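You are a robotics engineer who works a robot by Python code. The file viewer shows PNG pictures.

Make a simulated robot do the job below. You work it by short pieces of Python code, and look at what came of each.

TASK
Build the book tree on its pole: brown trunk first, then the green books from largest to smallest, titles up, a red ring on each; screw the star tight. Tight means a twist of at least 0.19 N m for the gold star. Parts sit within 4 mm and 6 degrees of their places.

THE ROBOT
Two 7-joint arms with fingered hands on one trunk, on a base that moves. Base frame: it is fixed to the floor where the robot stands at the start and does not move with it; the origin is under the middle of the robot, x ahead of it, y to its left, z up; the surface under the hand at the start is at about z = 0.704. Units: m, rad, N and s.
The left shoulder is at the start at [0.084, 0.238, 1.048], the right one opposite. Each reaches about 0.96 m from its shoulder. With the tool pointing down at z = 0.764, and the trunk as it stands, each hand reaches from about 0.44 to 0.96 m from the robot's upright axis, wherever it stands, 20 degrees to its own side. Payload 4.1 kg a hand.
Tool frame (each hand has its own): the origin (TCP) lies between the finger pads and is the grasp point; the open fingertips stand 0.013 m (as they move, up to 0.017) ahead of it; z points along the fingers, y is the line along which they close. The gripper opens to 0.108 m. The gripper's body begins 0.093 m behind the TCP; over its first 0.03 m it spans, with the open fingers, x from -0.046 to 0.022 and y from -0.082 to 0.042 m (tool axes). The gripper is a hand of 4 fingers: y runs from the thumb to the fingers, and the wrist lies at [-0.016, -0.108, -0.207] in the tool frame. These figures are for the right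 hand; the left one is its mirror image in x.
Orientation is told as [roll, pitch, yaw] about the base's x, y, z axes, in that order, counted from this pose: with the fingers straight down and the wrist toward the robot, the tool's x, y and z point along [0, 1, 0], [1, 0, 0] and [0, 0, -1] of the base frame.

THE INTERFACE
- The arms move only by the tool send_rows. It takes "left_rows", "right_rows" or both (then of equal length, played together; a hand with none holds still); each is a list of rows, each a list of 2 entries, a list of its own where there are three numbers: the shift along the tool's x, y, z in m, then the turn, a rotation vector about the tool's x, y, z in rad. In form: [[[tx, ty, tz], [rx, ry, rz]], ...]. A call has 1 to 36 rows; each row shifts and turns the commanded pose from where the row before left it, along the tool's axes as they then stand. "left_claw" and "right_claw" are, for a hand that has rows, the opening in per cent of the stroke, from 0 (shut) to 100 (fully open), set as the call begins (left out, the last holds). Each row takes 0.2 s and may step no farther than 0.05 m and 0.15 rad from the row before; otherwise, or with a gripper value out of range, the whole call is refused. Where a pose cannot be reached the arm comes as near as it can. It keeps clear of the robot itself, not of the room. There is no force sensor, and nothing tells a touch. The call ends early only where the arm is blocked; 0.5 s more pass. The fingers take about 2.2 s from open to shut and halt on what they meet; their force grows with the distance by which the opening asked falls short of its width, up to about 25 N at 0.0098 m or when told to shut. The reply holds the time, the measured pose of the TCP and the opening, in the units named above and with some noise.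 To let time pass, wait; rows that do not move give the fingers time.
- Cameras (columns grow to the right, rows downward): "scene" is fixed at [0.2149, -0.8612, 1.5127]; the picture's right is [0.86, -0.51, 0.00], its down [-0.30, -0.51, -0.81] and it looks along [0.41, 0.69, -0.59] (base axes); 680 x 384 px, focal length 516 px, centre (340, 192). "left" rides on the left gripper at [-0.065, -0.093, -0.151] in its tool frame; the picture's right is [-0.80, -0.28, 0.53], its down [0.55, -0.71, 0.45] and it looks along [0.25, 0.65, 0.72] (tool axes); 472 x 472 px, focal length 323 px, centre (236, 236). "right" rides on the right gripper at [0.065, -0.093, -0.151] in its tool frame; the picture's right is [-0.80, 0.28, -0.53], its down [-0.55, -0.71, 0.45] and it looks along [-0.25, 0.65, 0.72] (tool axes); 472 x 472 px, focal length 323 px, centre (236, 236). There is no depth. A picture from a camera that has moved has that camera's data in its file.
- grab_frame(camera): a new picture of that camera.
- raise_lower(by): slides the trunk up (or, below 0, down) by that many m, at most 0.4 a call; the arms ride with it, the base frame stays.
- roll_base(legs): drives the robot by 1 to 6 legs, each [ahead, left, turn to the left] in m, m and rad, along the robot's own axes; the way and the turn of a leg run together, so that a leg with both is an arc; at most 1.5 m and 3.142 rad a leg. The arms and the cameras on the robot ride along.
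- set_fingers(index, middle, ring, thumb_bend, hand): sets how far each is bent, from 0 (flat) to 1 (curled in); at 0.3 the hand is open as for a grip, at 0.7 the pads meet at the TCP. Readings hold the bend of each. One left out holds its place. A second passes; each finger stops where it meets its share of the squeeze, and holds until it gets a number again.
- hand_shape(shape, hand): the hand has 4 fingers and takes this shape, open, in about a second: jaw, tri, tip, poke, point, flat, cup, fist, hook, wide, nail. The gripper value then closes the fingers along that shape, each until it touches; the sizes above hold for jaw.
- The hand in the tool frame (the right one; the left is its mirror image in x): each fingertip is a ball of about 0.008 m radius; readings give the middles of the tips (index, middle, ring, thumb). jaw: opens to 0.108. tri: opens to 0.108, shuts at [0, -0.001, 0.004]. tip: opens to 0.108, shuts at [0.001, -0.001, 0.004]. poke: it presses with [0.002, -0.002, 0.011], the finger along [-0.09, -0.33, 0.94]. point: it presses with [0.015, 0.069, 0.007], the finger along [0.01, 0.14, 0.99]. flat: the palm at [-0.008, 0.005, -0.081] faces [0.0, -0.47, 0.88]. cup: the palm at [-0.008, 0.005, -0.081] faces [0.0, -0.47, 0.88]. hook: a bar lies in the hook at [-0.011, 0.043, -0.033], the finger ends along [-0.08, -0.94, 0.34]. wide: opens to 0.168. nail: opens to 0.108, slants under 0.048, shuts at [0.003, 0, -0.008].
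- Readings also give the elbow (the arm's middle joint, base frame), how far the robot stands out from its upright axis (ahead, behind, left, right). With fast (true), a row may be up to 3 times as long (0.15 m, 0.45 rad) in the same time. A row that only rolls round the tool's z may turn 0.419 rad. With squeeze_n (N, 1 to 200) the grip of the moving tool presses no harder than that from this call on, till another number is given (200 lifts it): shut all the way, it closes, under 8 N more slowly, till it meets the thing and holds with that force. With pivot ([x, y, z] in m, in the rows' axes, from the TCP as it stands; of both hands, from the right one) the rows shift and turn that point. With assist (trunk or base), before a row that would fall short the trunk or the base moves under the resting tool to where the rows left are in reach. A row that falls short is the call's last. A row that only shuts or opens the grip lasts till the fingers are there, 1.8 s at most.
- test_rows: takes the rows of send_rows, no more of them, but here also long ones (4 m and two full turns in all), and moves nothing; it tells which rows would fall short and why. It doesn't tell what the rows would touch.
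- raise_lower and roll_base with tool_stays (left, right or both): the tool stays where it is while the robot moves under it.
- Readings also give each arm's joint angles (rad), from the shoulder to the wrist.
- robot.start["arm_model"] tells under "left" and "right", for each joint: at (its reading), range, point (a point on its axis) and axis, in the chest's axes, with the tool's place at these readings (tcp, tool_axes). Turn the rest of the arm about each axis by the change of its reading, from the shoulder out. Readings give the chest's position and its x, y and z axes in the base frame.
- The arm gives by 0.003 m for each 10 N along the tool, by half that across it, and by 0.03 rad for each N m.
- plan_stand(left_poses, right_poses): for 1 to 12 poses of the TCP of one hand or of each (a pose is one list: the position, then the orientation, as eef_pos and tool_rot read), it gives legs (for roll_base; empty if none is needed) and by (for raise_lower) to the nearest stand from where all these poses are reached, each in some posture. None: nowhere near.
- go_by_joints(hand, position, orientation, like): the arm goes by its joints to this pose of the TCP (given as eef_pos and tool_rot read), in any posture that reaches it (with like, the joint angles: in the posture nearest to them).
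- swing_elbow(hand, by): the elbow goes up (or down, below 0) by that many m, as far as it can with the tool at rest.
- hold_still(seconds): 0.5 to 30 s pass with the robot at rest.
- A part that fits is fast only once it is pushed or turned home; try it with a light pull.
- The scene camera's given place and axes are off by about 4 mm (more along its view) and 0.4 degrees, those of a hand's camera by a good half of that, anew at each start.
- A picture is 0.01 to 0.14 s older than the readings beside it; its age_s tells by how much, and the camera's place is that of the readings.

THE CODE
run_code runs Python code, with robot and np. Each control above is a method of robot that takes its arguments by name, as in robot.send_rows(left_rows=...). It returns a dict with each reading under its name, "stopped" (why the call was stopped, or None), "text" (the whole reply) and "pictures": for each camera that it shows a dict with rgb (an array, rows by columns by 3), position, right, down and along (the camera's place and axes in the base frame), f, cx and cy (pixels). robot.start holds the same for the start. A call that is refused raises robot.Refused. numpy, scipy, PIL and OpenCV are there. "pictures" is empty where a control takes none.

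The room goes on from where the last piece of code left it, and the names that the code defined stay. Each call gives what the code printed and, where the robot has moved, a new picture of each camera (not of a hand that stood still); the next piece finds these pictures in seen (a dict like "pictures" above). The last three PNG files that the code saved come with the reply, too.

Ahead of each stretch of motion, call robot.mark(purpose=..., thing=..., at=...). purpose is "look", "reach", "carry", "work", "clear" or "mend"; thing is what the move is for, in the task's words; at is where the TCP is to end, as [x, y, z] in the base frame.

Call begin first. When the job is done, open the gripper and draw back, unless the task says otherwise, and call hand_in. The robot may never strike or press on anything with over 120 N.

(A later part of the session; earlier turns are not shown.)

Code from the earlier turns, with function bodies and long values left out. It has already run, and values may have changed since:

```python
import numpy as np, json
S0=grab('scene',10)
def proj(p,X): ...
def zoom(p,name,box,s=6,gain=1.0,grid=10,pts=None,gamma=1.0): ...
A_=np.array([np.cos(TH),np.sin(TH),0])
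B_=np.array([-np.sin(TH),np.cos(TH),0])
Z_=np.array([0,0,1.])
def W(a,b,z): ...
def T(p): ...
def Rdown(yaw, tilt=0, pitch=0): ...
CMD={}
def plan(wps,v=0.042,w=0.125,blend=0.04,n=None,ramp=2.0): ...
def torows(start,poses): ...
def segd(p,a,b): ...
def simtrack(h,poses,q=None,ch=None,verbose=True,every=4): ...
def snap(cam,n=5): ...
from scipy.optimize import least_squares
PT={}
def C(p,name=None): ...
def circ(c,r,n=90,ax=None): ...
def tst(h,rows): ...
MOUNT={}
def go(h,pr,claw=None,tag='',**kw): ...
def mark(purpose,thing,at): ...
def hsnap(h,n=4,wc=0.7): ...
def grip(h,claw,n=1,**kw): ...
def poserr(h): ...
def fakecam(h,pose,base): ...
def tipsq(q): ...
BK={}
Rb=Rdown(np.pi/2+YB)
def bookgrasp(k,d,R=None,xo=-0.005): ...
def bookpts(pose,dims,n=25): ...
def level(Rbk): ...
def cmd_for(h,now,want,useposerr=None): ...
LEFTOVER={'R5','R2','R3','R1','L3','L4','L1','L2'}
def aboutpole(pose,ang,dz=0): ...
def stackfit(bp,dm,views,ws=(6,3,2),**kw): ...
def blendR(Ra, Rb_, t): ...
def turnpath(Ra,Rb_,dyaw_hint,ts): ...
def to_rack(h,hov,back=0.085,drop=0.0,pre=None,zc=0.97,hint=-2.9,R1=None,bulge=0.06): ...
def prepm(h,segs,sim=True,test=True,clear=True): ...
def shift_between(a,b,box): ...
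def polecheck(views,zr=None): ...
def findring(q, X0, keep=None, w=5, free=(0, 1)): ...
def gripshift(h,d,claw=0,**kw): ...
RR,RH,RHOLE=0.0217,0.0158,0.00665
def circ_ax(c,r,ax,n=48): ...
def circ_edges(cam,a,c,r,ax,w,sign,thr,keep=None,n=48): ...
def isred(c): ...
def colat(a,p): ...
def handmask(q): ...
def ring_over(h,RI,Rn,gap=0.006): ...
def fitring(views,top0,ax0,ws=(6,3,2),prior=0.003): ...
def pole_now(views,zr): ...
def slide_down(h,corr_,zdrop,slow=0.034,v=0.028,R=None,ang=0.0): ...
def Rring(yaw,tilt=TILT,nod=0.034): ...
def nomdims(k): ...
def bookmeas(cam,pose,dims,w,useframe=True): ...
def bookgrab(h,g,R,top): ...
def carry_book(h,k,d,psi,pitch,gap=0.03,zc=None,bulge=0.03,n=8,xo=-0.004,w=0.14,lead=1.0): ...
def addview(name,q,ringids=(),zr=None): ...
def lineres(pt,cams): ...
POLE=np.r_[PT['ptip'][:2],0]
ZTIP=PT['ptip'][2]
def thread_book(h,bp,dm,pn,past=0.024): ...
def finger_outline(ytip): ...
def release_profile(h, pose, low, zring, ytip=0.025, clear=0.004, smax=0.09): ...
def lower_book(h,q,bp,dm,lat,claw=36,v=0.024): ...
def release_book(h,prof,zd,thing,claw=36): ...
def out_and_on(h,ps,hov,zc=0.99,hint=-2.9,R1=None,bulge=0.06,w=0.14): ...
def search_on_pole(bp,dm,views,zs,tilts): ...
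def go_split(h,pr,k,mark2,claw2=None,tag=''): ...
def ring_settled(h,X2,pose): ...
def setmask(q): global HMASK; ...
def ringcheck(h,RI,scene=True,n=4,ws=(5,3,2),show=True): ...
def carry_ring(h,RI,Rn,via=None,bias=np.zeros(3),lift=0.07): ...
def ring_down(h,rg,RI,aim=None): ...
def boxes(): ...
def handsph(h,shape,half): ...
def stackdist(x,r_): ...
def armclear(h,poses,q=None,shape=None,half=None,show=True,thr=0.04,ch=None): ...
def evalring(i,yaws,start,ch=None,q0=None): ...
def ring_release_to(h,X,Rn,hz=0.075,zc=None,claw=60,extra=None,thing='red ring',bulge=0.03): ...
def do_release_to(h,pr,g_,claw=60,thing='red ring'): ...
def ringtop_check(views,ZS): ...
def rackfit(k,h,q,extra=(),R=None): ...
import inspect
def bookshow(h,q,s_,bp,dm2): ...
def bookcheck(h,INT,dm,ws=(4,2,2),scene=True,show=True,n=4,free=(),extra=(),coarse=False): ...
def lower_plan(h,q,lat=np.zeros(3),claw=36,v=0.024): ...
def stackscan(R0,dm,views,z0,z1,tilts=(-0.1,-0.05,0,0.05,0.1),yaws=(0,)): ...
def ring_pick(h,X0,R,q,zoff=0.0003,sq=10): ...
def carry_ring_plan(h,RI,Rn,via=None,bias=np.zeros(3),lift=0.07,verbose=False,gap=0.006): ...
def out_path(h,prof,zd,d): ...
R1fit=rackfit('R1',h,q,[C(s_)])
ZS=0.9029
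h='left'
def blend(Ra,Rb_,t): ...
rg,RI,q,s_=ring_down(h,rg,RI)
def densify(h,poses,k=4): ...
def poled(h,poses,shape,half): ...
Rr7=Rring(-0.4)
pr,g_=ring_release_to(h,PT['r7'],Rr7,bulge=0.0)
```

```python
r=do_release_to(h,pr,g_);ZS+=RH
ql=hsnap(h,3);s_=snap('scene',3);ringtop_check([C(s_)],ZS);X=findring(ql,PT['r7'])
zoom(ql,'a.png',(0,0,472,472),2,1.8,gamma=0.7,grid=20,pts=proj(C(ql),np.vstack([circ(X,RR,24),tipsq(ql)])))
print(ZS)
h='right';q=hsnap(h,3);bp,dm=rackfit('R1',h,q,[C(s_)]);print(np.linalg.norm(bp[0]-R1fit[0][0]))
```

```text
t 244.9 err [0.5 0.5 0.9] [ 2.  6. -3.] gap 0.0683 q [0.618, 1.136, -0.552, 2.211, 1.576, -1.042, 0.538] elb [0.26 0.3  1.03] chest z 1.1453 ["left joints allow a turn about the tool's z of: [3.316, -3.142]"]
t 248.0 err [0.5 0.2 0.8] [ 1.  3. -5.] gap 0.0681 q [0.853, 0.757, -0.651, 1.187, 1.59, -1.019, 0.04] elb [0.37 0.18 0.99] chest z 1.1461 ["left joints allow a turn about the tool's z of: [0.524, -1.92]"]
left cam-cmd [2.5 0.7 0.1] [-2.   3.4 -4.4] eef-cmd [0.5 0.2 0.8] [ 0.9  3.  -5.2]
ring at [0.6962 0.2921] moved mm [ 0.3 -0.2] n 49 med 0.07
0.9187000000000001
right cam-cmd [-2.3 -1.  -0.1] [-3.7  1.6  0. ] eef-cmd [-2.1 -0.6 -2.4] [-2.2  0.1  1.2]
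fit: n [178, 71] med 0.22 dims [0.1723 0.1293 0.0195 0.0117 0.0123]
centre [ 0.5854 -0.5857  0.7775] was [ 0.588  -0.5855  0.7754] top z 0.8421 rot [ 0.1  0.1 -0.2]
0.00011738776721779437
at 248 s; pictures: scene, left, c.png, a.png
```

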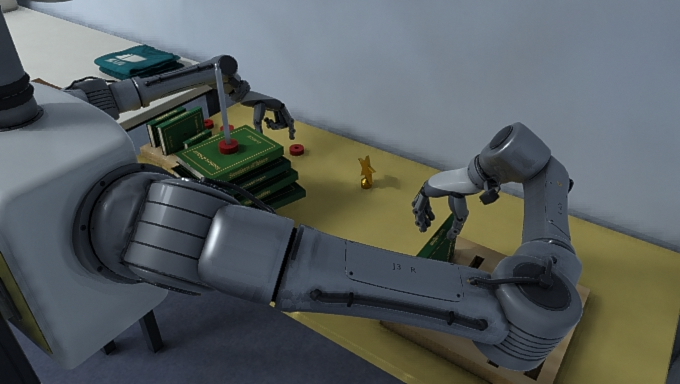

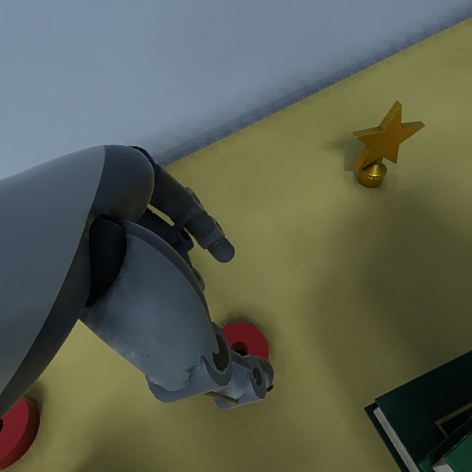

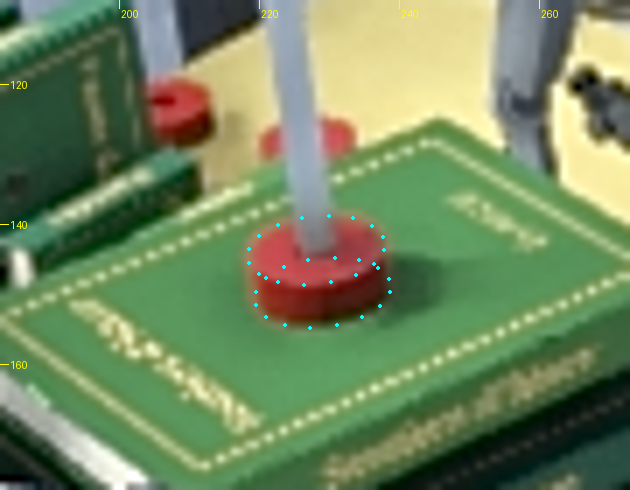

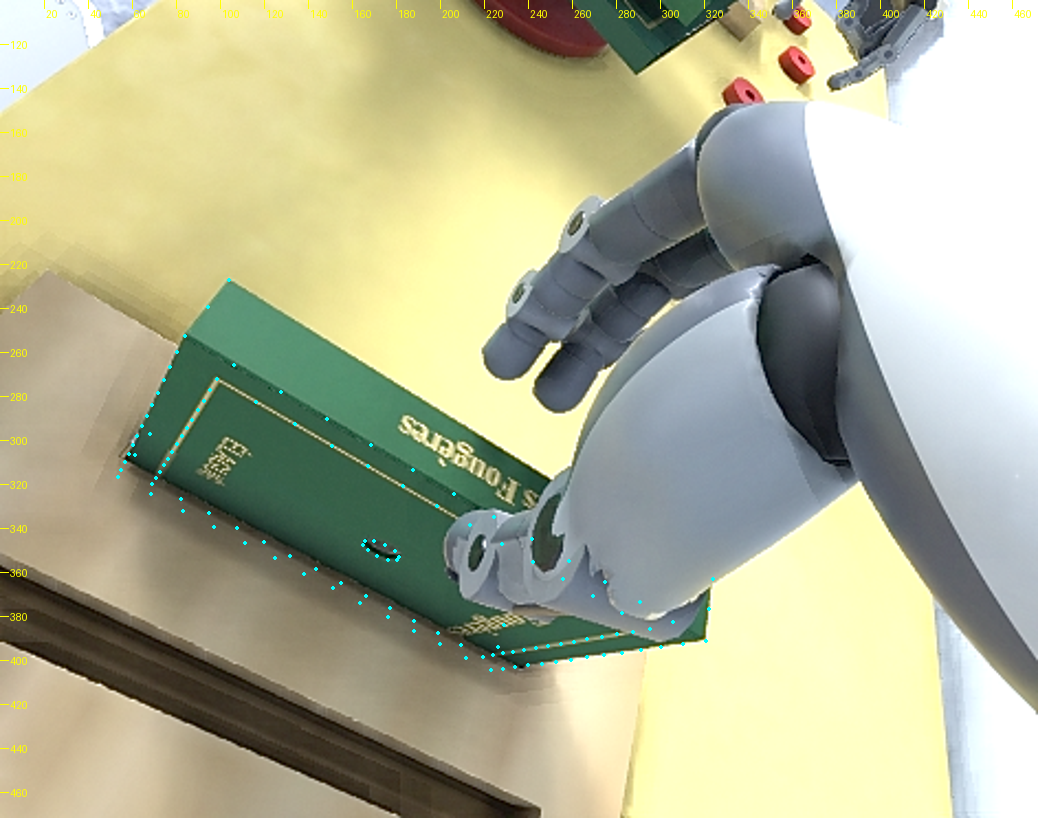

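```python
LSTAR=ql
BK['R1']['c'][1]=-0.5858;BK['R1']['top']=0.841;BK['R1']['W']=0.128;BK['R1']['th']=0.0198
dm=(0.1728,0.128,0.0198,(0.0117,0.0117))
D_=0.031;g=bookgrasp('R1',D_)
mark('reach','green book (5th largest)',g)
bookgrab(h,g,Rb,BK['R1']['top'])
LEFTOVER.discard('R1')
pr,INT=carry_book(h,'R1',D_,np.pi-0.25,0.065,lead=0.9,xo=-0.0065)
```

```text
t 249.1 err [-3.2  0.2 -1.7] [-2.  0.  1.] gap 0.0359 q [0.703, 1.107, -0.717, 1.363, -1.225, 1.34, 1.756] elb [ 0.29 -0.81  1.04] chest z 1.146 ["right joints allow a turn about the tool's z of: [0.873, -5.061]"]
t 250.1 err [-3.2  0.2 -1.2] [-1.  0.  1.] gap 0.0359 q [0.679, 1.082, -0.73, 1.339, -1.237, 1.312, 1.721] elb [ 0.28 -0.81  1.02] chest z 1.1461 ["right joints allow a turn about the tool's z of: [0.873, -5.061]"]
t 251.4 err [-3.1  0.5 -0.9] [-2.  0.  1.] gap 0.0144 q [0.679, 1.082, -0.73, 1.339, -1.237, 1.312, 1.719] elb [ 0.28 -0.81  1.02] chest z 1.146 ["right joints allow a turn about the tool's z of: [0.873, -5.061]"]
[[0.0085, 0.0122, 0.0036], [-0.009, 0.0129, 0.0048], [-0.0272, 0.0135, 0.0013], [-0.0009, -0.0174, 0.0029]]
n 30 q [ 1.43  0.79 -1.02  1.95 -1.62  0.79  0.18] arm-pole 0.27 margin 0.32 hand-pole (np.float64(0.015), 29, 7)
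near: {'pole': (0.012, 'ftip', 29)}
0 [ 0.501 -0.596  0.723] [ 0.675 -0.575  0.851]
4 [ 0.5   -0.6    0.808] [ 0.68  -0.514  0.939]
8 [ 0.505 -0.586  0.866] [ 0.685 -0.413  0.99 ]
12 [ 0.519 -0.531  0.929] [ 0.673 -0.334  1.037]
16 [ 0.513 -0.453  0.993] [ 0.656 -0.263  1.079]
20 [ 0.453 -0.389  1.058] [ 0.659 -0.173  1.115]
24 [ 0.407 -0.304  1.122] [ 0.619 -0.114  1.148]
28 [ 0.415 -0.183  1.129] [ 0.615 -0.016  1.157]
30 last [ 0.418 -0.174  1.125] [ 0.617 -0.007  1.153]
every row is in reach
at 251 s; pictures: scene, right
```

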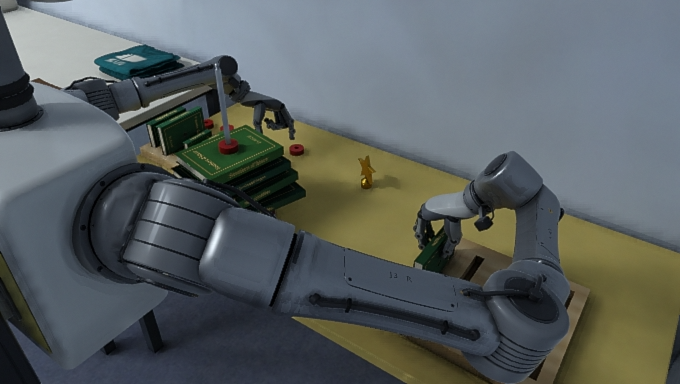

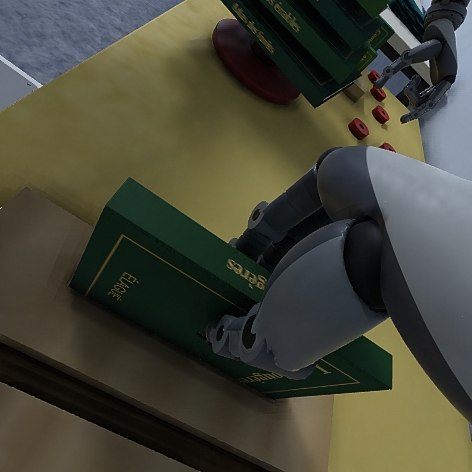

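```python
mark('carry','green book (5th largest)',pr[0][-1][0])
r=go(h,pr,tag='book over')
bp,INT,dm,q,s_=bookcheck(h,INT,dm,ws=(3,2,2),free=(0,1,2,3,4),coarse=True)
```

```text
t 258.6 err [-1.2 -0.1 -1. ] [-2.  0.  2.] gap 0.011 q [1.307, 0.698, -0.84, 1.958, -1.705, 0.96, 0.173] elb [ 0.44 -0.64  1.12] chest z 1.1415 ["right joints allow a turn about the tool's z of: [4.189, -1.222]"]
right cam-cmd [-0.7 -1.9  0.4] [-2.8 -0.   1. ] eef-cmd [-1.2 -0.1 -1. ] [-2.3  0.4  1.7]
fit: n [146, 237] med 0.20 dims [0.1728 0.128  0.0198 0.0117 0.0117]
fit: n [146, 235] med 0.20 dims [0.1728 0.128  0.0198 0.0117 0.0117]
fit: n [146, 237] med 0.20 dims [0.1728 0.128  0.0198 0.0117 0.0117]
fit: n [146, 237] med 0.20 dims [0.1728 0.128  0.0198 0.0117 0.0117]
fit: n [146, 237] med 0.20 dims [0.1728 0.128  0.0198 0.0117 0.0117]
fit: n [145, 239] med 0.16 dims [0.1729 0.1272 0.0203 0.0118 0.0111]
bottom hole - pole (table axes) mm [ 0.3 -0.3] z 1.1292 tilt deg [0.4 0.2] in tool [-0.0052 -0.0003  0.0325] [-3.9 -0.4  0.3]
at 259 s; pictures: scene, right, b.png, a.png
```

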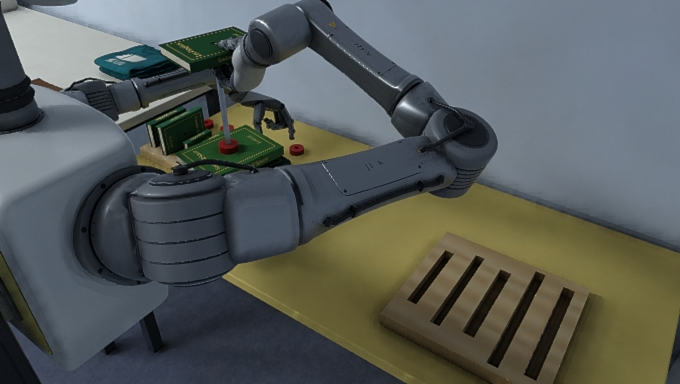

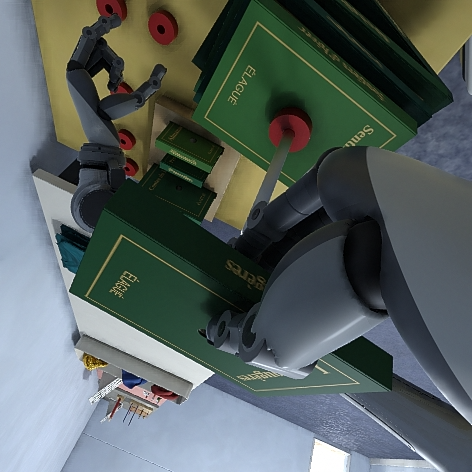

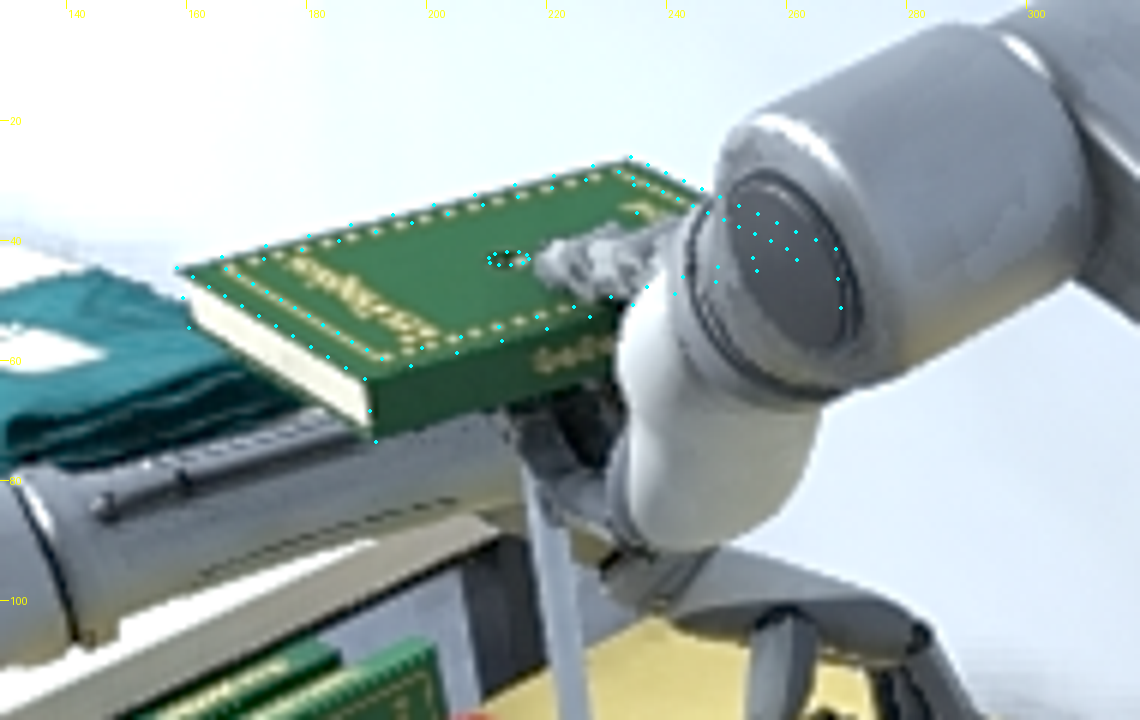

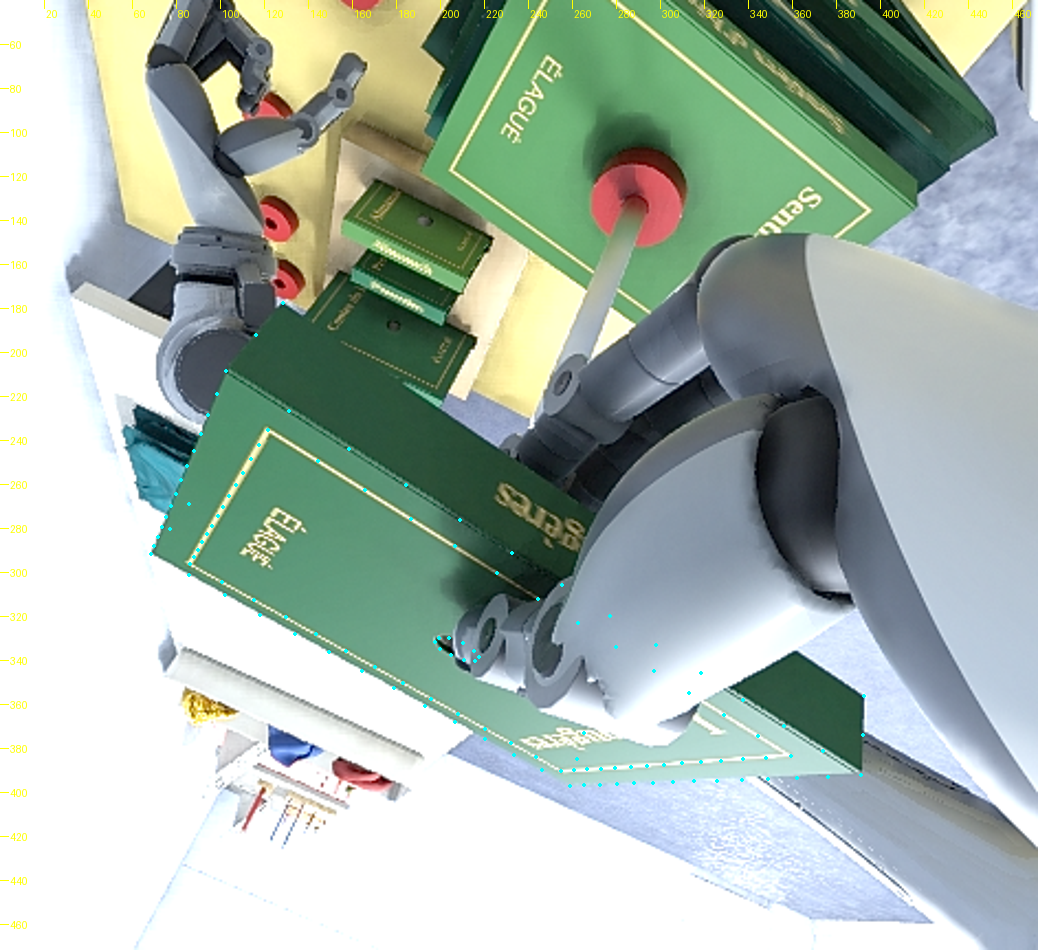

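```python
r=thread_book(h,bp,dm,POLE,past=0.027)
bp,INT,dm,q,s_=bookcheck(h,INT,dm,n=3)
CL=85;pr,prof,zd=lower_plan(h,q,claw=CL)
```

```text
t 261.1 err [-1.4 -0.3 -0.9] [-3. -1. -1.] gap 0.0105 q [1.227, 0.689, -0.881, 1.984, -1.791, 0.913, 0.162] elb [ 0.44 -0.64  1.09] chest z 1.1415 ["right joints allow a turn about the tool's z of: [4.189, -1.047]"]
right cam-cmd [-0.7 -2.4  0.2] [-4.4  0.4 -1.9] eef-cmd [-1.4 -0.3 -0.9] [-3.5 -0.6 -1.3]
fit: n [121, 249] med 0.22 dims [0.1729 0.1272 0.0203 0.0118 0.0111]
bottom hole - pole (table axes) mm [ 0.4 -0.2] z 1.0833 tilt deg [-0.7  0.4] in tool [-0.0049 -0.0003  0.0326] [-4.1 -0.1 -0.5]
n 7 q [ 1.07  0.67 -0.99  1.95 -1.92  0.78  0.07] arm-pole 0.25 margin 0.54 hand-pole (np.float64(0.015), 6, 7)
near: {'pole': (0.011, 'ftip', 0), 'stack': (0.017, 'finger', 6)}
every row is in reach
dz -0.1048; fingertip tops over ring [ 0.023  0.022  0.021  0.019  0.017  0.009  0.    -0.002 -0.002 -0.002]
at 261 s; pictures: scene, right, b.png, a.png
```

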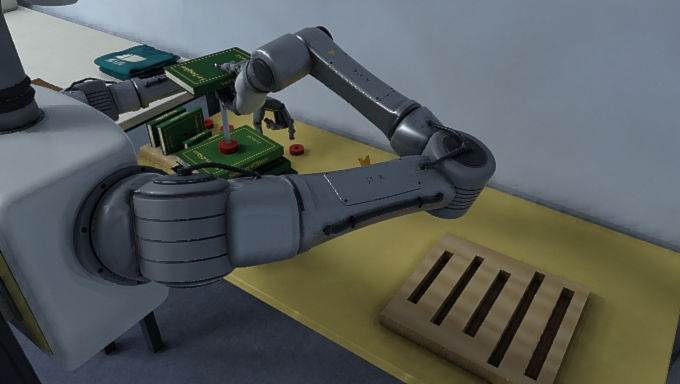

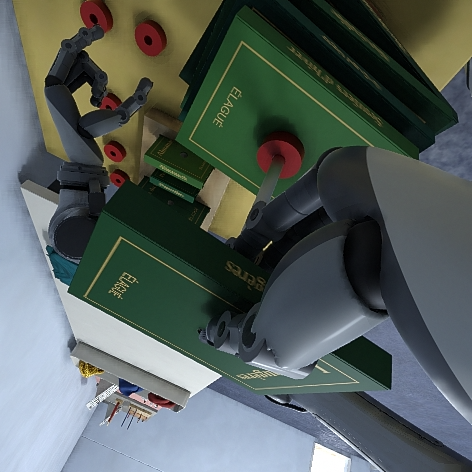

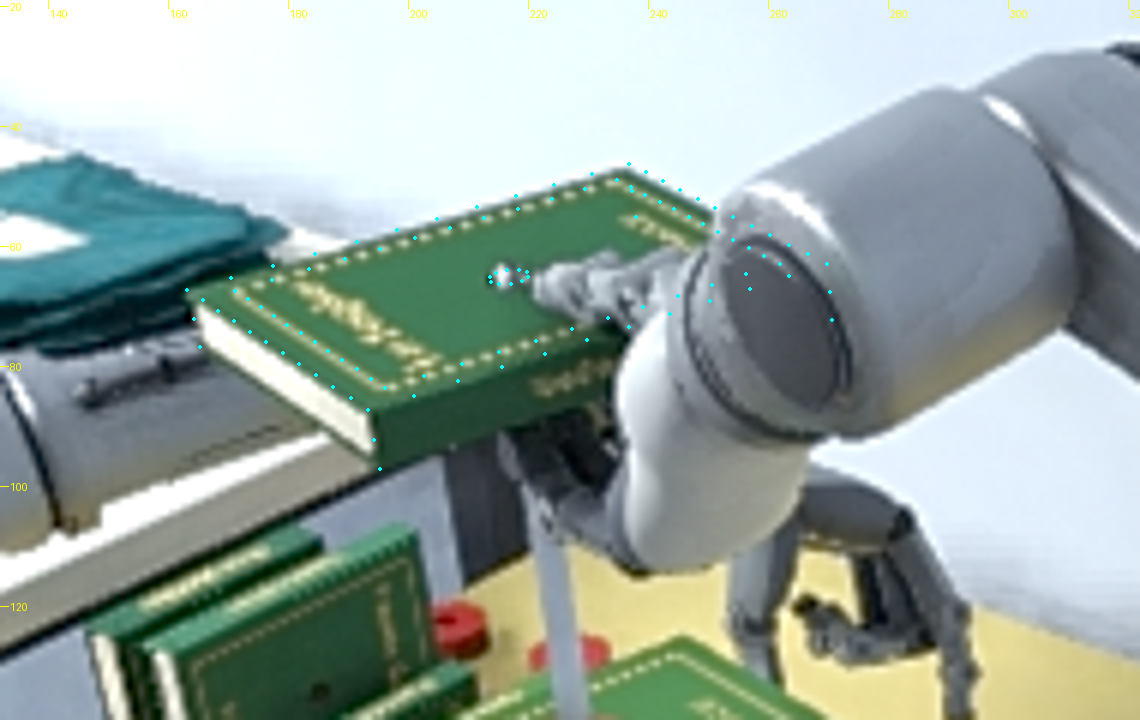

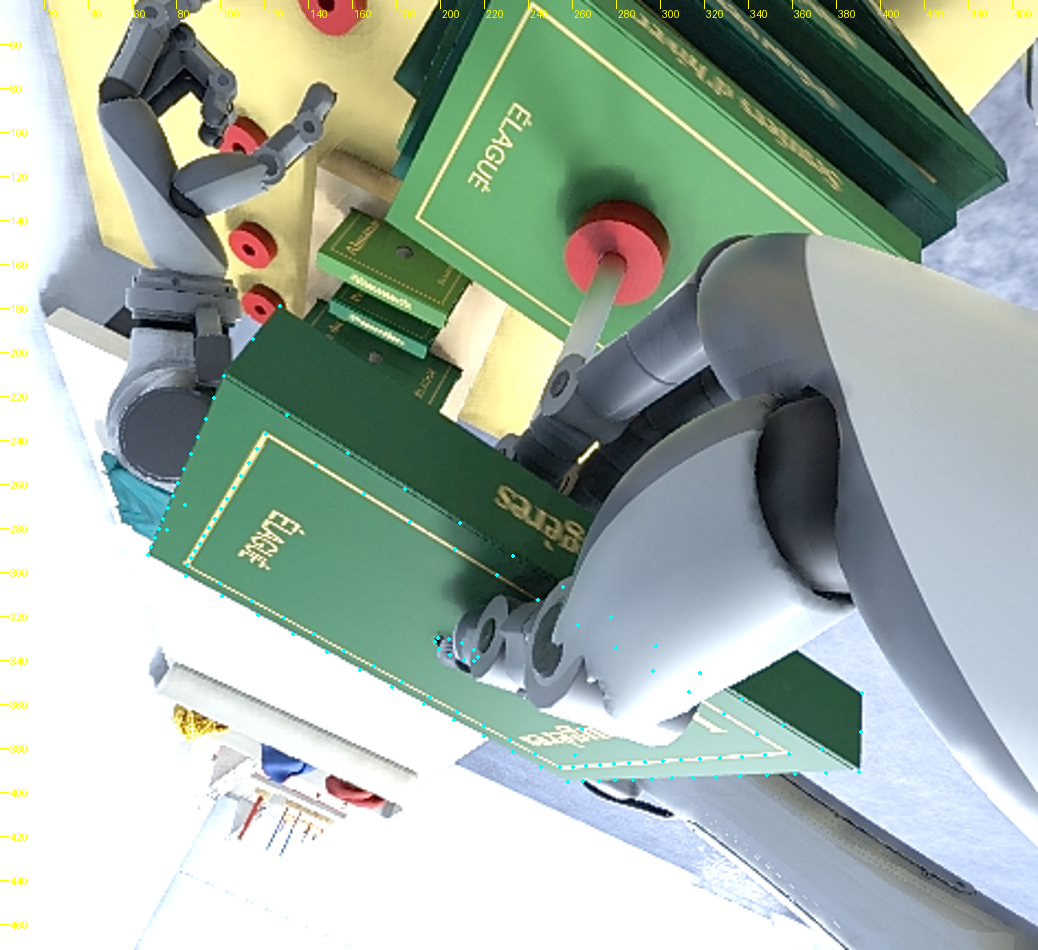

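```python
r=go(h,pr,tag='book down')
assert poserr(h)<0.005
bp,INT,dm,q,s_=bookcheck(h,INT,dm,n=2,show=False)
mark('clear','green book (5th largest)',CMD[h][0]-0.09*zd);r=grip(h,CL)
dmR1=dm
q=hsnap(h,2);s_=snap('scene',2)
b_=stackscan(level(bp[1]),dm,[C(q),C(s_)],ZS,ZS+0.04)
LSTAR=hsnap('left',8)
zoom(LSTAR,'a.png',(335,90,440,200),9,2.2,gamma=0.7,grid=10)
zoom(S0,'b.png',(345,145,390,200),16,1.6,gamma=0.8,grid=5)
print({k:(T(v)).round(4) for k,v in PT.items() if k.startswith('st')})
```

```text
t 263.0 err [-1.1 -1.2 -1.7] [-2. -0. -0.] gap 0.0109 q [1.045, 0.66, -0.977, 1.967, -1.937, 0.799, 0.075] elb [ 0.42 -0.66  1.02] chest z 1.1415 ["right joints allow a turn about the tool's z of: [4.189, -0.873]"]
right cam-cmd [ 0.3 -2.2  0.8] [-3.2  0.4 -0.7] eef-cmd [-1.1 -1.2 -1.7] [-2.5 -0.4 -0.3]
fit: n [209, 243] med 0.11 dims [0.1729 0.1272 0.0203 0.0118 0.0111]
bottom hole - pole (table axes) mm [-0.6 -0.5] z 0.9785 tilt deg [1.4 0.1] in tool [-0.0058 -0.0003  0.0325] [-4.3 -0.9  1.6]
t 265.5 err [-0.7 -1.7 -1.7] [-2. -0. -0.] gap 0.0951 q [1.045, 0.661, -0.977, 1.967, -1.936, 0.799, 0.073] elb [ 0.41 -0.65  1.02] chest z 1.1415 ["right joints allow a turn about the tool's z of: [4.189, -0.873]"]
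right cam-cmd [ 0.7 -2.7  0.7] [-3.6  0.4 -0.8] eef-cmd [-0.7 -1.7 -1.7] [-2.5 -0.4 -0.3]
[(200, np.float64(0.937), -0.1), (193, np.float64(0.934), -0.05), (190, np.float64(0.934), -0.1)]
fit: n [115, 123] med 0.13 dims [0.1729 0.1272 0.0203 0.0118 0.0111]
centre - pole mm [-0.9 -1.8] bottom 0.9362 top 0.9564 tilt [1.3 5.3]
left cam-cmd [ 1.2  1.4 -1. ] [ 0.2  4.  -4.1] eef-cmd [ 0.5  1.2 -0.5] [ 0.9  4.  -5.2]
{'startop': array([ 0.817 , -0.2739,  0.8013]), 'st_l': array([ 0.8312, -0.2403,  0.7673]), 'st_lr': array([ 0.8007, -0.2931,  0.7262]), 'st_r': array([ 0.7947, -0.3076,  0.7715])}
at 265 s; pictures: scene, right, a.png, b.png
```

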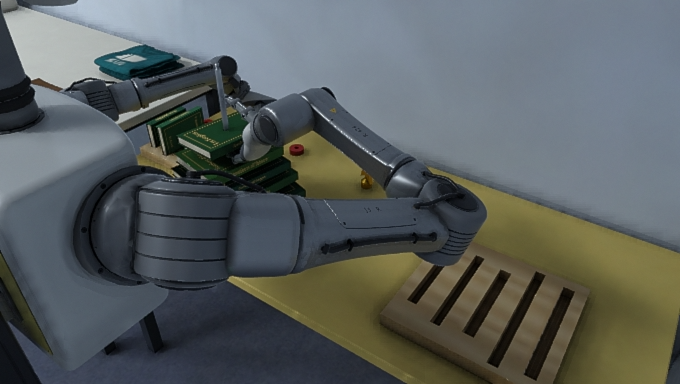

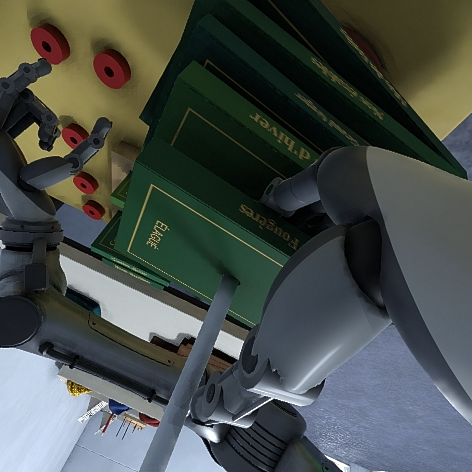

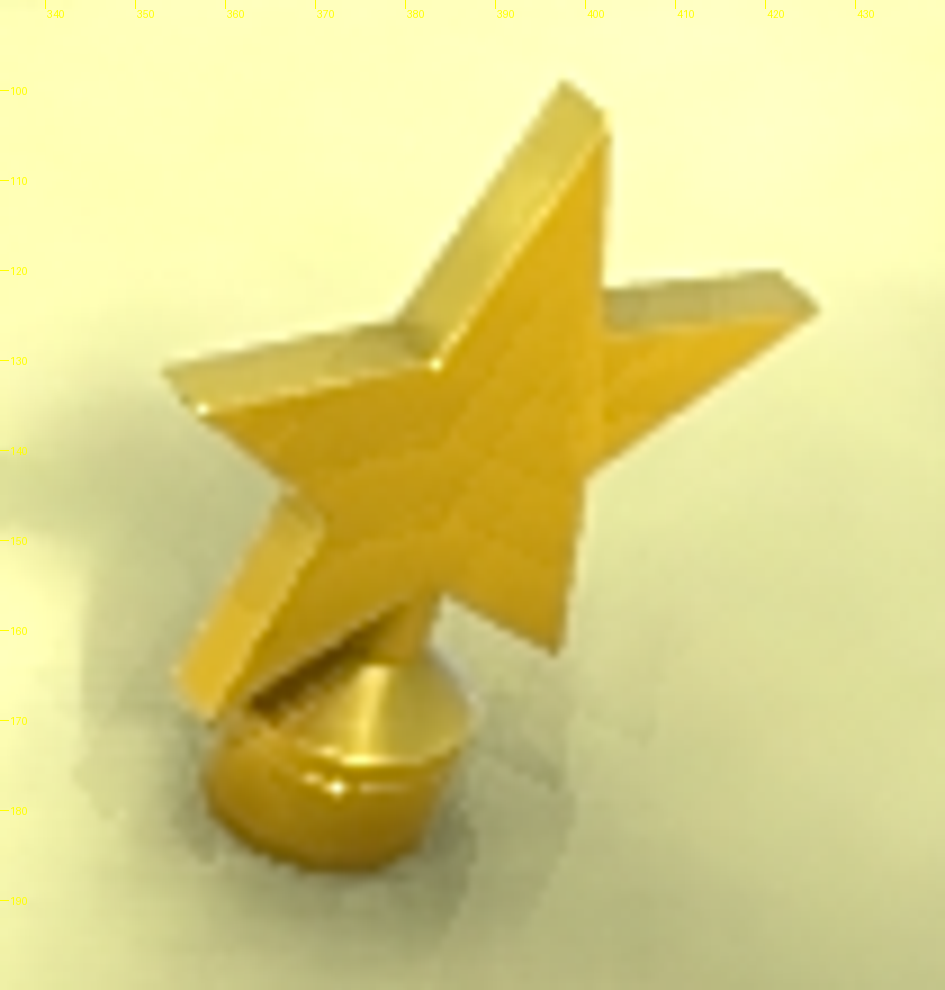

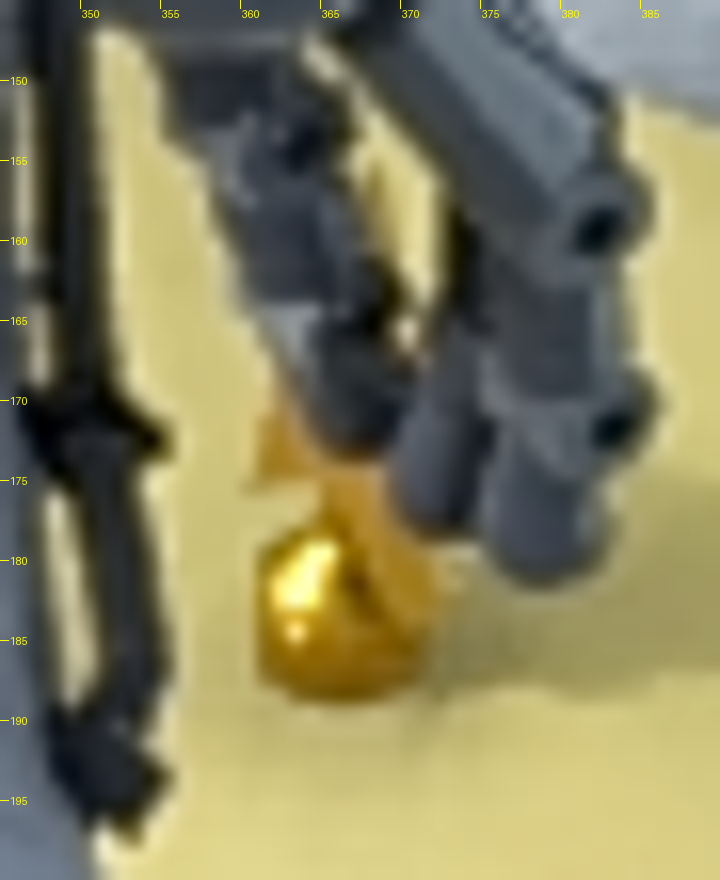

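```python
def starpts(x):
    # x: X,Y,z(bottom of nut),yaw(table),hc,Ro,Ri,t ; returns dict of vertices (k=0..9 from the top, side +-1)
    e=np.cos(x[3])*A_+np.sin(x[3])*B_;n=np.cross(e,Z_);c=np.array([x[0],x[1],x[2]+x[4]])
    return lambda k,s:c+(x[5] if k%2==0 else x[6])*(np.cos(k*np.pi/5)*Z_+np.sin(k*np.pi/5)*e)+s*x[7]/2*n
ob_=[((0,-1),(607,133)),((8,-1),(820,310)),((6,-1),(556,657)),((4,-1),(215,722)),((2,-1),(203,412)),((1,-1),(435,368)),((9,-1),(600,335)),((7,-1),(585,478)),((5,-1),(440,595)),((3,-1),(322,522)),((0,1),(562,80)),((8,1),(775,268)),((2,1),(162,372)),((4,1),(175,680)),((1,1),(400,320))]
cl=C(LSTAR)
def f(x):
    x=np.r_[x[:2],0.7024,x[2:]];P=starpts(x)
    r=[proj(cl,P(*k))-(np.array(u)/9-0.5+[335,90]) for k,u in ob_]
    return np.r_[np.concatenate(r),(P(0,0)-PT['startop'])/0.002]
so=least_squares(f,[*PT['startop'][:2],1.1,0.058,0.04,0.017,0.008],x_scale=[.001,.001,.01,.001,.001,.001,.001]);SX=np.r_[so.x[:2],0.7024,so.x[2:]]
print(T(SX[:3]),SX[3:],np.abs(so.fun).max(),so.fun.std())
P=starpts(SX)
zoom(LSTAR,'a.png',(335,90,440,200),9,2.2,gamma=0.7,grid=10,pts=proj(cl,np.vstack([[P(k,s) for k in range(10) for s in(-1,1)],circ(SX[:3],0.013,24),circ(SX[:3]+0.014*Z_,0.013,24)])))
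```

```text
[ 0.8157 -0.2736  0.7024] [1.1251 0.0562 0.041  0.0178 0.0091] 1.4401151331838946 0.4974916617600422
at 265 s; pictures: a.png
```

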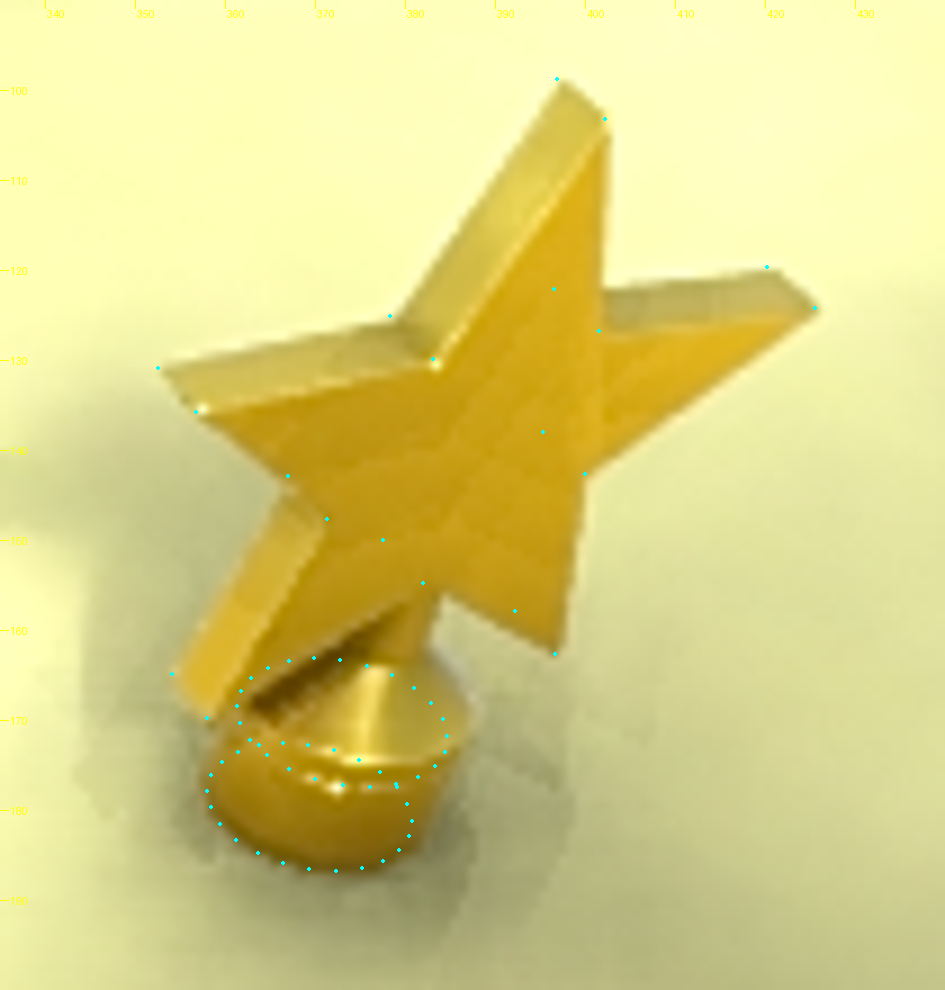

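```python
def f(x):
    x=np.r_[x[:2],0.7024,x[2:]];P=starpts(x)
    r=[proj(cl,P(*k))-(np.array(u)/9+[335,90]) for k,u in ob_]
    return np.r_[np.concatenate(r),(P(0,0)-PT['startop'])/0.002]
so=least_squares(f,so.x,x_scale=[.001,.001,.01,.001,.001,.001,.001]);SX=np.r_[so.x[:2],0.7024,so.x[2:]];print(T(SX[:3]),SX[3:])
h='right'
def stargrasp(SX,R,xo=-0.005,up=0.007): return SX[:3]+(SX[4]+up)*Z_-R[:,0]*xo
Rs=Rdown(SX[3]-np.pi/2);gs=stargrasp(SX,Rs);print(T(gs),T(Rs[:,1]))
ps=out_path(h,prof,zd,0.031)
p1=ps[-1][0];R0c=ps[-1][1]
wps=[(p1-0.03*zd+0.01*Z_,blend(R0c,Rs,0.1)),(W(0.66,-0.30,0.99),blend(R0c,Rs,0.6)),(gs+0.09*Z_,Rs)]
poses=ps+plan([ps[-1]]+wps,w=0.14,blend=0.03,ramp=1.5)
qe,w_,m_=simtrack(h,poses,verbose=True,every=3);armclear(h,poses,half=0.045,thr=0.06)
print(tst(h,torows(CMD[h],poses+plan([poses[-1],(gs,Rs)])))['text'][:600])
qg,_,m_=simtrack(h,plan([poses[-1],(gs,Rs)]),q=qe,verbose=True,every=9)
```

```text
[ 0.815  -0.2737  0.7024] [1.1253 0.0559 0.041  0.0178 0.0091]
[ 0.8172 -0.2692  0.7653] [ 0.9024 -0.4309  0.    ]
out path [(6, 0), (18, -2), (30, -3), (44, -7)]
0 tcp [ 0.51 -0.13  0.99] [ 1.05  0.67 -0.97  1.96 -1.91  0.79  0.06] e0.000 elb [ 0.41 -0.66  1.02] wr [ 0.45 -0.33  1.08] pole 0.25
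3 tcp [ 0.5  -0.17  0.98] [ 0.99  0.77 -0.97  2.03 -1.87  0.76  0.01] e0.000 elb [ 0.39 -0.7   1.02] wr [ 0.44 -0.37  1.07] pole 0.29
6 tcp [ 0.49 -0.2   0.98] [ 0.98  0.88 -0.96  2.08 -1.78  0.76 -0.09] e0.000 elb [ 0.38 -0.73  1.04] wr [ 0.43 -0.4   1.08] pole 0.33
9 tcp [ 0.53 -0.24  0.99] [ 1.17  0.95 -1.02  1.92 -1.54  1.   -0.54] e0.000 elb [ 0.39 -0.73  1.11] wr [ 0.49 -0.42  1.14] pole 0.33
12 tcp [ 0.6  -0.27  0.99] [ 1.35  0.89 -1.11  1.65 -1.53  1.24 -0.94] e0.000 elb [ 0.42 -0.7   1.15] wr [ 0.56 -0.4   1.18] pole 0.32
15 tcp [ 0.67 -0.3   0.98] [ 1.5   0.78 -1.24  1.38 -1.64  1.36 -1.3 ] e0.000 elb [ 0.45 -0.64  1.19] wr [ 0.62 -0.36  1.2 ] pole 0.31
18 tcp [ 0.75 -0.28  0.91] [ 1.57  0.53 -1.41  1.04 -1.85  1.3  -1.59] e0.000 elb [ 0.47 -0.55  1.18] wr [ 0.68 -0.29  1.13] pole 0.26
21 tcp [ 0.82 -0.27  0.86] [ 1.57  0.27 -1.53  0.65 -1.99  1.17 -1.85] e0.000 elb [ 0.47 -0.45  1.15] wr [ 0.71 -0.24  1.06] pole 0.25
near: {'stack': (0.004, 'finger', 0), 'pole': (0.015, 'ftip', 0), 'star': (0.04, 'ftip', 21)}
every row is in reach
right fingertips at the last pose, as now bent (base frame): [[0.909, 0.098, 0.758], [0.909, 0.079, 0.759], [0.908, 0.062, 0.763], [0.799, 0.085, 0.761]]
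0 tcp [ 0.82 -0.27  0.84] [ 1.56  0.25 -1.55  0.63 -1.99  1.15 -1.84] e0.000 elb [ 0.47 -0.45  1.14] wr [ 0.71 -0.24  1.05] pole 0.24
3 tcp [ 0.82 -0.27  0.77] [ 1.46  0.15 -1.58  0.47 -2.01  1.03 -1.86] e0.000 elb [ 0.46 -0.42  1.09] wr [ 0.71 -0.24  0.97] pole 0.25
at 265 s; pictures: scene
```

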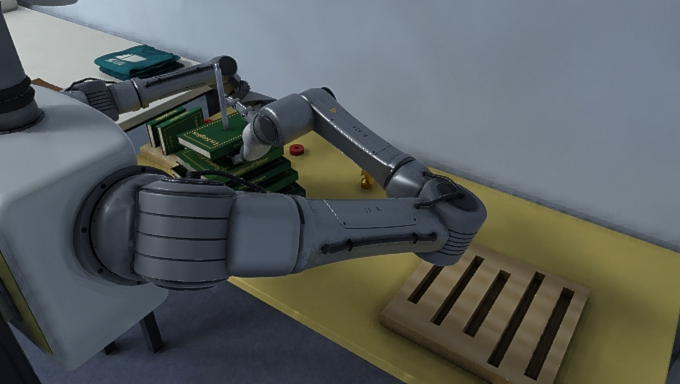

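```python
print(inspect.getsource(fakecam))
p,R=CMD[h];lat=np.cross(Z_,zd)
qq=hsnap(h,1);pts=[]
for s,dz,l in[(0.14,0.06,0),(0.14,0.12,0),(0.14,0.10,0.04),(0.14,0.10,-0.04),(0.14,0.10,0.07)]:
    pp=p-s*zd+dz*Z_+l*lat;c=fakecam(h,pp,R) if len(inspect.signature(fakecam).parameters)==3 else fakecam(h,(pp,R))
    u=proj(c,np.array([POLE+z*Z_ for z in np.arange(0.95,1.14,0.01)]));pts.append(u);print(s,dz,l,T(pp).round(3),u[[0,16]].round(0))
zoom(qq,'a.png',(0,0,472,472),2,2.0,gamma=0.7,grid=20,pts=np.vstack(pts))
```

```text
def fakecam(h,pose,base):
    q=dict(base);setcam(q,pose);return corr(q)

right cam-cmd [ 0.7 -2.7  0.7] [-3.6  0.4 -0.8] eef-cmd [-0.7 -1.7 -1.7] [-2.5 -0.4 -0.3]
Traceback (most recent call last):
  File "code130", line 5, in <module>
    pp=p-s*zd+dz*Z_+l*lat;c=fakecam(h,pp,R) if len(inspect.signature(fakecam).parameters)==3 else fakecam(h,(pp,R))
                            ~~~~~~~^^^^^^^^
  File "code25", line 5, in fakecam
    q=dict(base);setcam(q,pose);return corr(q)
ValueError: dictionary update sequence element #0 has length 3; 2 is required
at 265 s; pictures: none, as the robot has not moved
```

```python
pts=[]
for s,dz,l in[(0.14,0.06,0),(0.14,0.12,0),(0.14,0.10,0.04),(0.14,0.10,-0.04),(0.14,0.10,-0.08)]:
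    pp=p-s*zd+dz*Z_+l*lat;c=fakecam(h,(pp,R),qq)
    u=proj(c,np.array([POLE+z*Z_ for z in np.arange(0.95,1.14,0.01)]));pts.append(u);print(s,dz,l,T(pp).round(3),u[[0,16]].round(0).tolist())
zoom(qq,'a.png',(0,0,472,472),2,2.0,gamma=0.7,grid=20,pts=np.vstack(pts))
```

```text
0.14 0.06 0 [ 0.48  -0.259  1.046] [[190.0, 268.0], [114.0, 416.0]]
0.14 0.12 0 [ 0.48  -0.259  1.106] [[210.0, 231.0], [148.0, 350.0]]
0.14 0.1 0.04 [ 0.442 -0.25   1.086] [[177.0, 224.0], [99.0, 350.0]]
0.14 0.1 -0.04 [ 0.519 -0.269  1.086] [[230.0, 260.0], [174.0, 389.0]]
0.14 0.1 -0.08 [ 0.558 -0.279  1.086] [[255.0, 277.0], [207.0, 407.0]]
at 265 s; pictures: a.png
```

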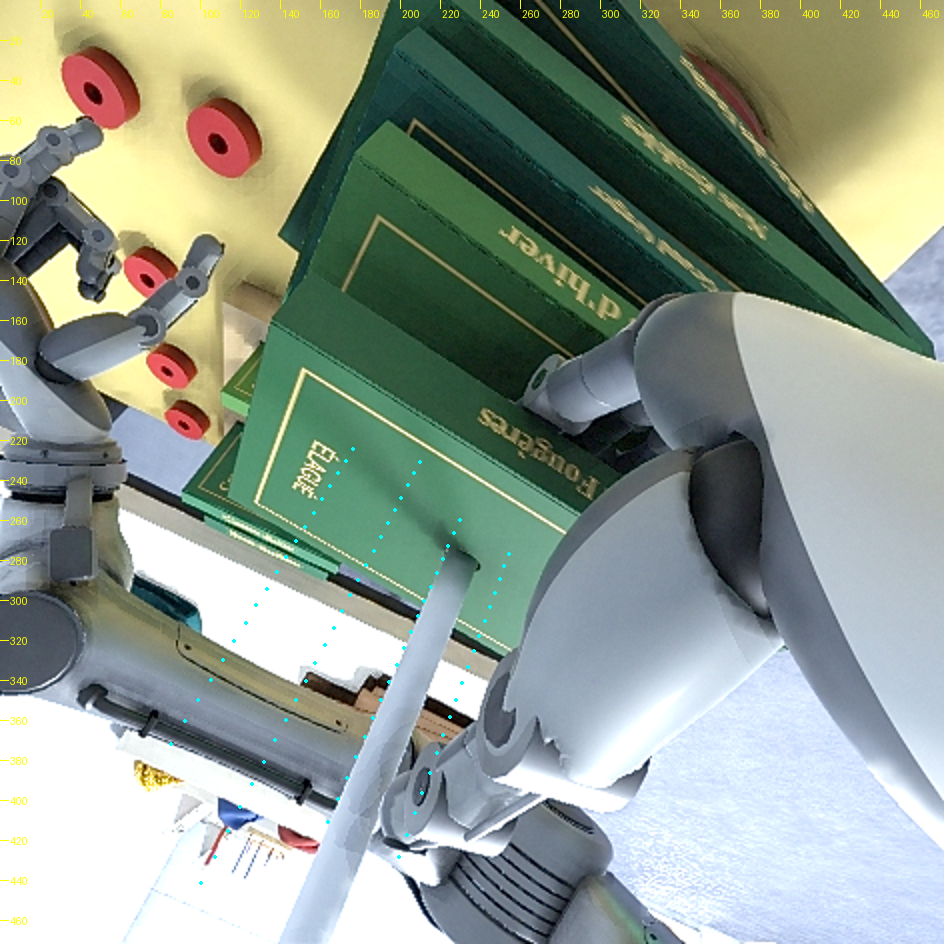

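```python
ps=out_path(h,prof,zd,0.031)
park=p-0.15*zd+0.07*Z_-0.008*lat
poses=ps+plan([ps[-1],(ps[-1][0]-0.022*zd+0.004*Z_,R),(park,R)],v=0.032,blend=0.02,ramp=1.5);rows=torows(CMD[h],poses)
print(len(rows),tst(h,rows)['text'].split('\n')[0]);armclear(h,poses)
mark('clear','green book (5th largest)',park)
r=go(h,(poses,rows),tag='draw back')
q=hsnap(h,3);s_=snap('scene',3)
b1=stackscan(level(b_[1]),dmR1,[C(s_),C(q)],ZS-0.003,ZS+0.012,tilts=(-0.05,0,0.05),yaws=(-0.06,0,0.06))
u=proj(C(s_),b1[0]);x0=int(max(0,u[0]-85));y0=int(max(0,u[1]-50))
zoom(s_,'b.png',(x0,y0,x0+190,y0+120),6,1.6,gamma=0.7,grid=20,pts=proj(C(s_),bookpts(b1,dmR1,12)))
zoom(q,'a.png',(0,0,472,472),2,2.0,gamma=0.7,grid=20,pts=proj(C(q),np.vstack([bookpts(b1,dmR1,14),POLE+ZTIP*Z_])))
```

```text
out path [(6, 0), (18, -2), (30, -3), (44, -7)]
11 every row is in reach
near: {'pole': (0.015, 'ftip', 0), 'stack': (0.003, 'finger', 0)}
t 268.5 err [-1.7 -0.5 -1.1] [-2.  0.  2.] gap 0.0942 q [0.948, 1.098, -0.815, 2.187, -1.531, 0.761, -0.168] elb [ 0.33 -0.79  1.08] chest z 1.1423 ["right joints allow a turn about the tool's z of: [4.363, -4.014]"]
right cam-cmd [-0.6 -2.  -2.1] [-1.4  0.9 -1.7] eef-cmd [-1.7 -0.5 -1.1] [-1.5  0.2  1.7]
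[(447, np.float64(0.919), 0), (436, np.float64(0.919), 0), (427, np.float64(0.919), -0.05)]
fit: n [228, 214] med 0.08 dims [0.1729 0.1272 0.0203 0.0118 0.0111]
centre - pole mm [ 0.  -1.4] bottom 0.9187 top 0.9390 tilt [0.3 0.2]
at 269 s; pictures: scene, right, b.png, a.png
```

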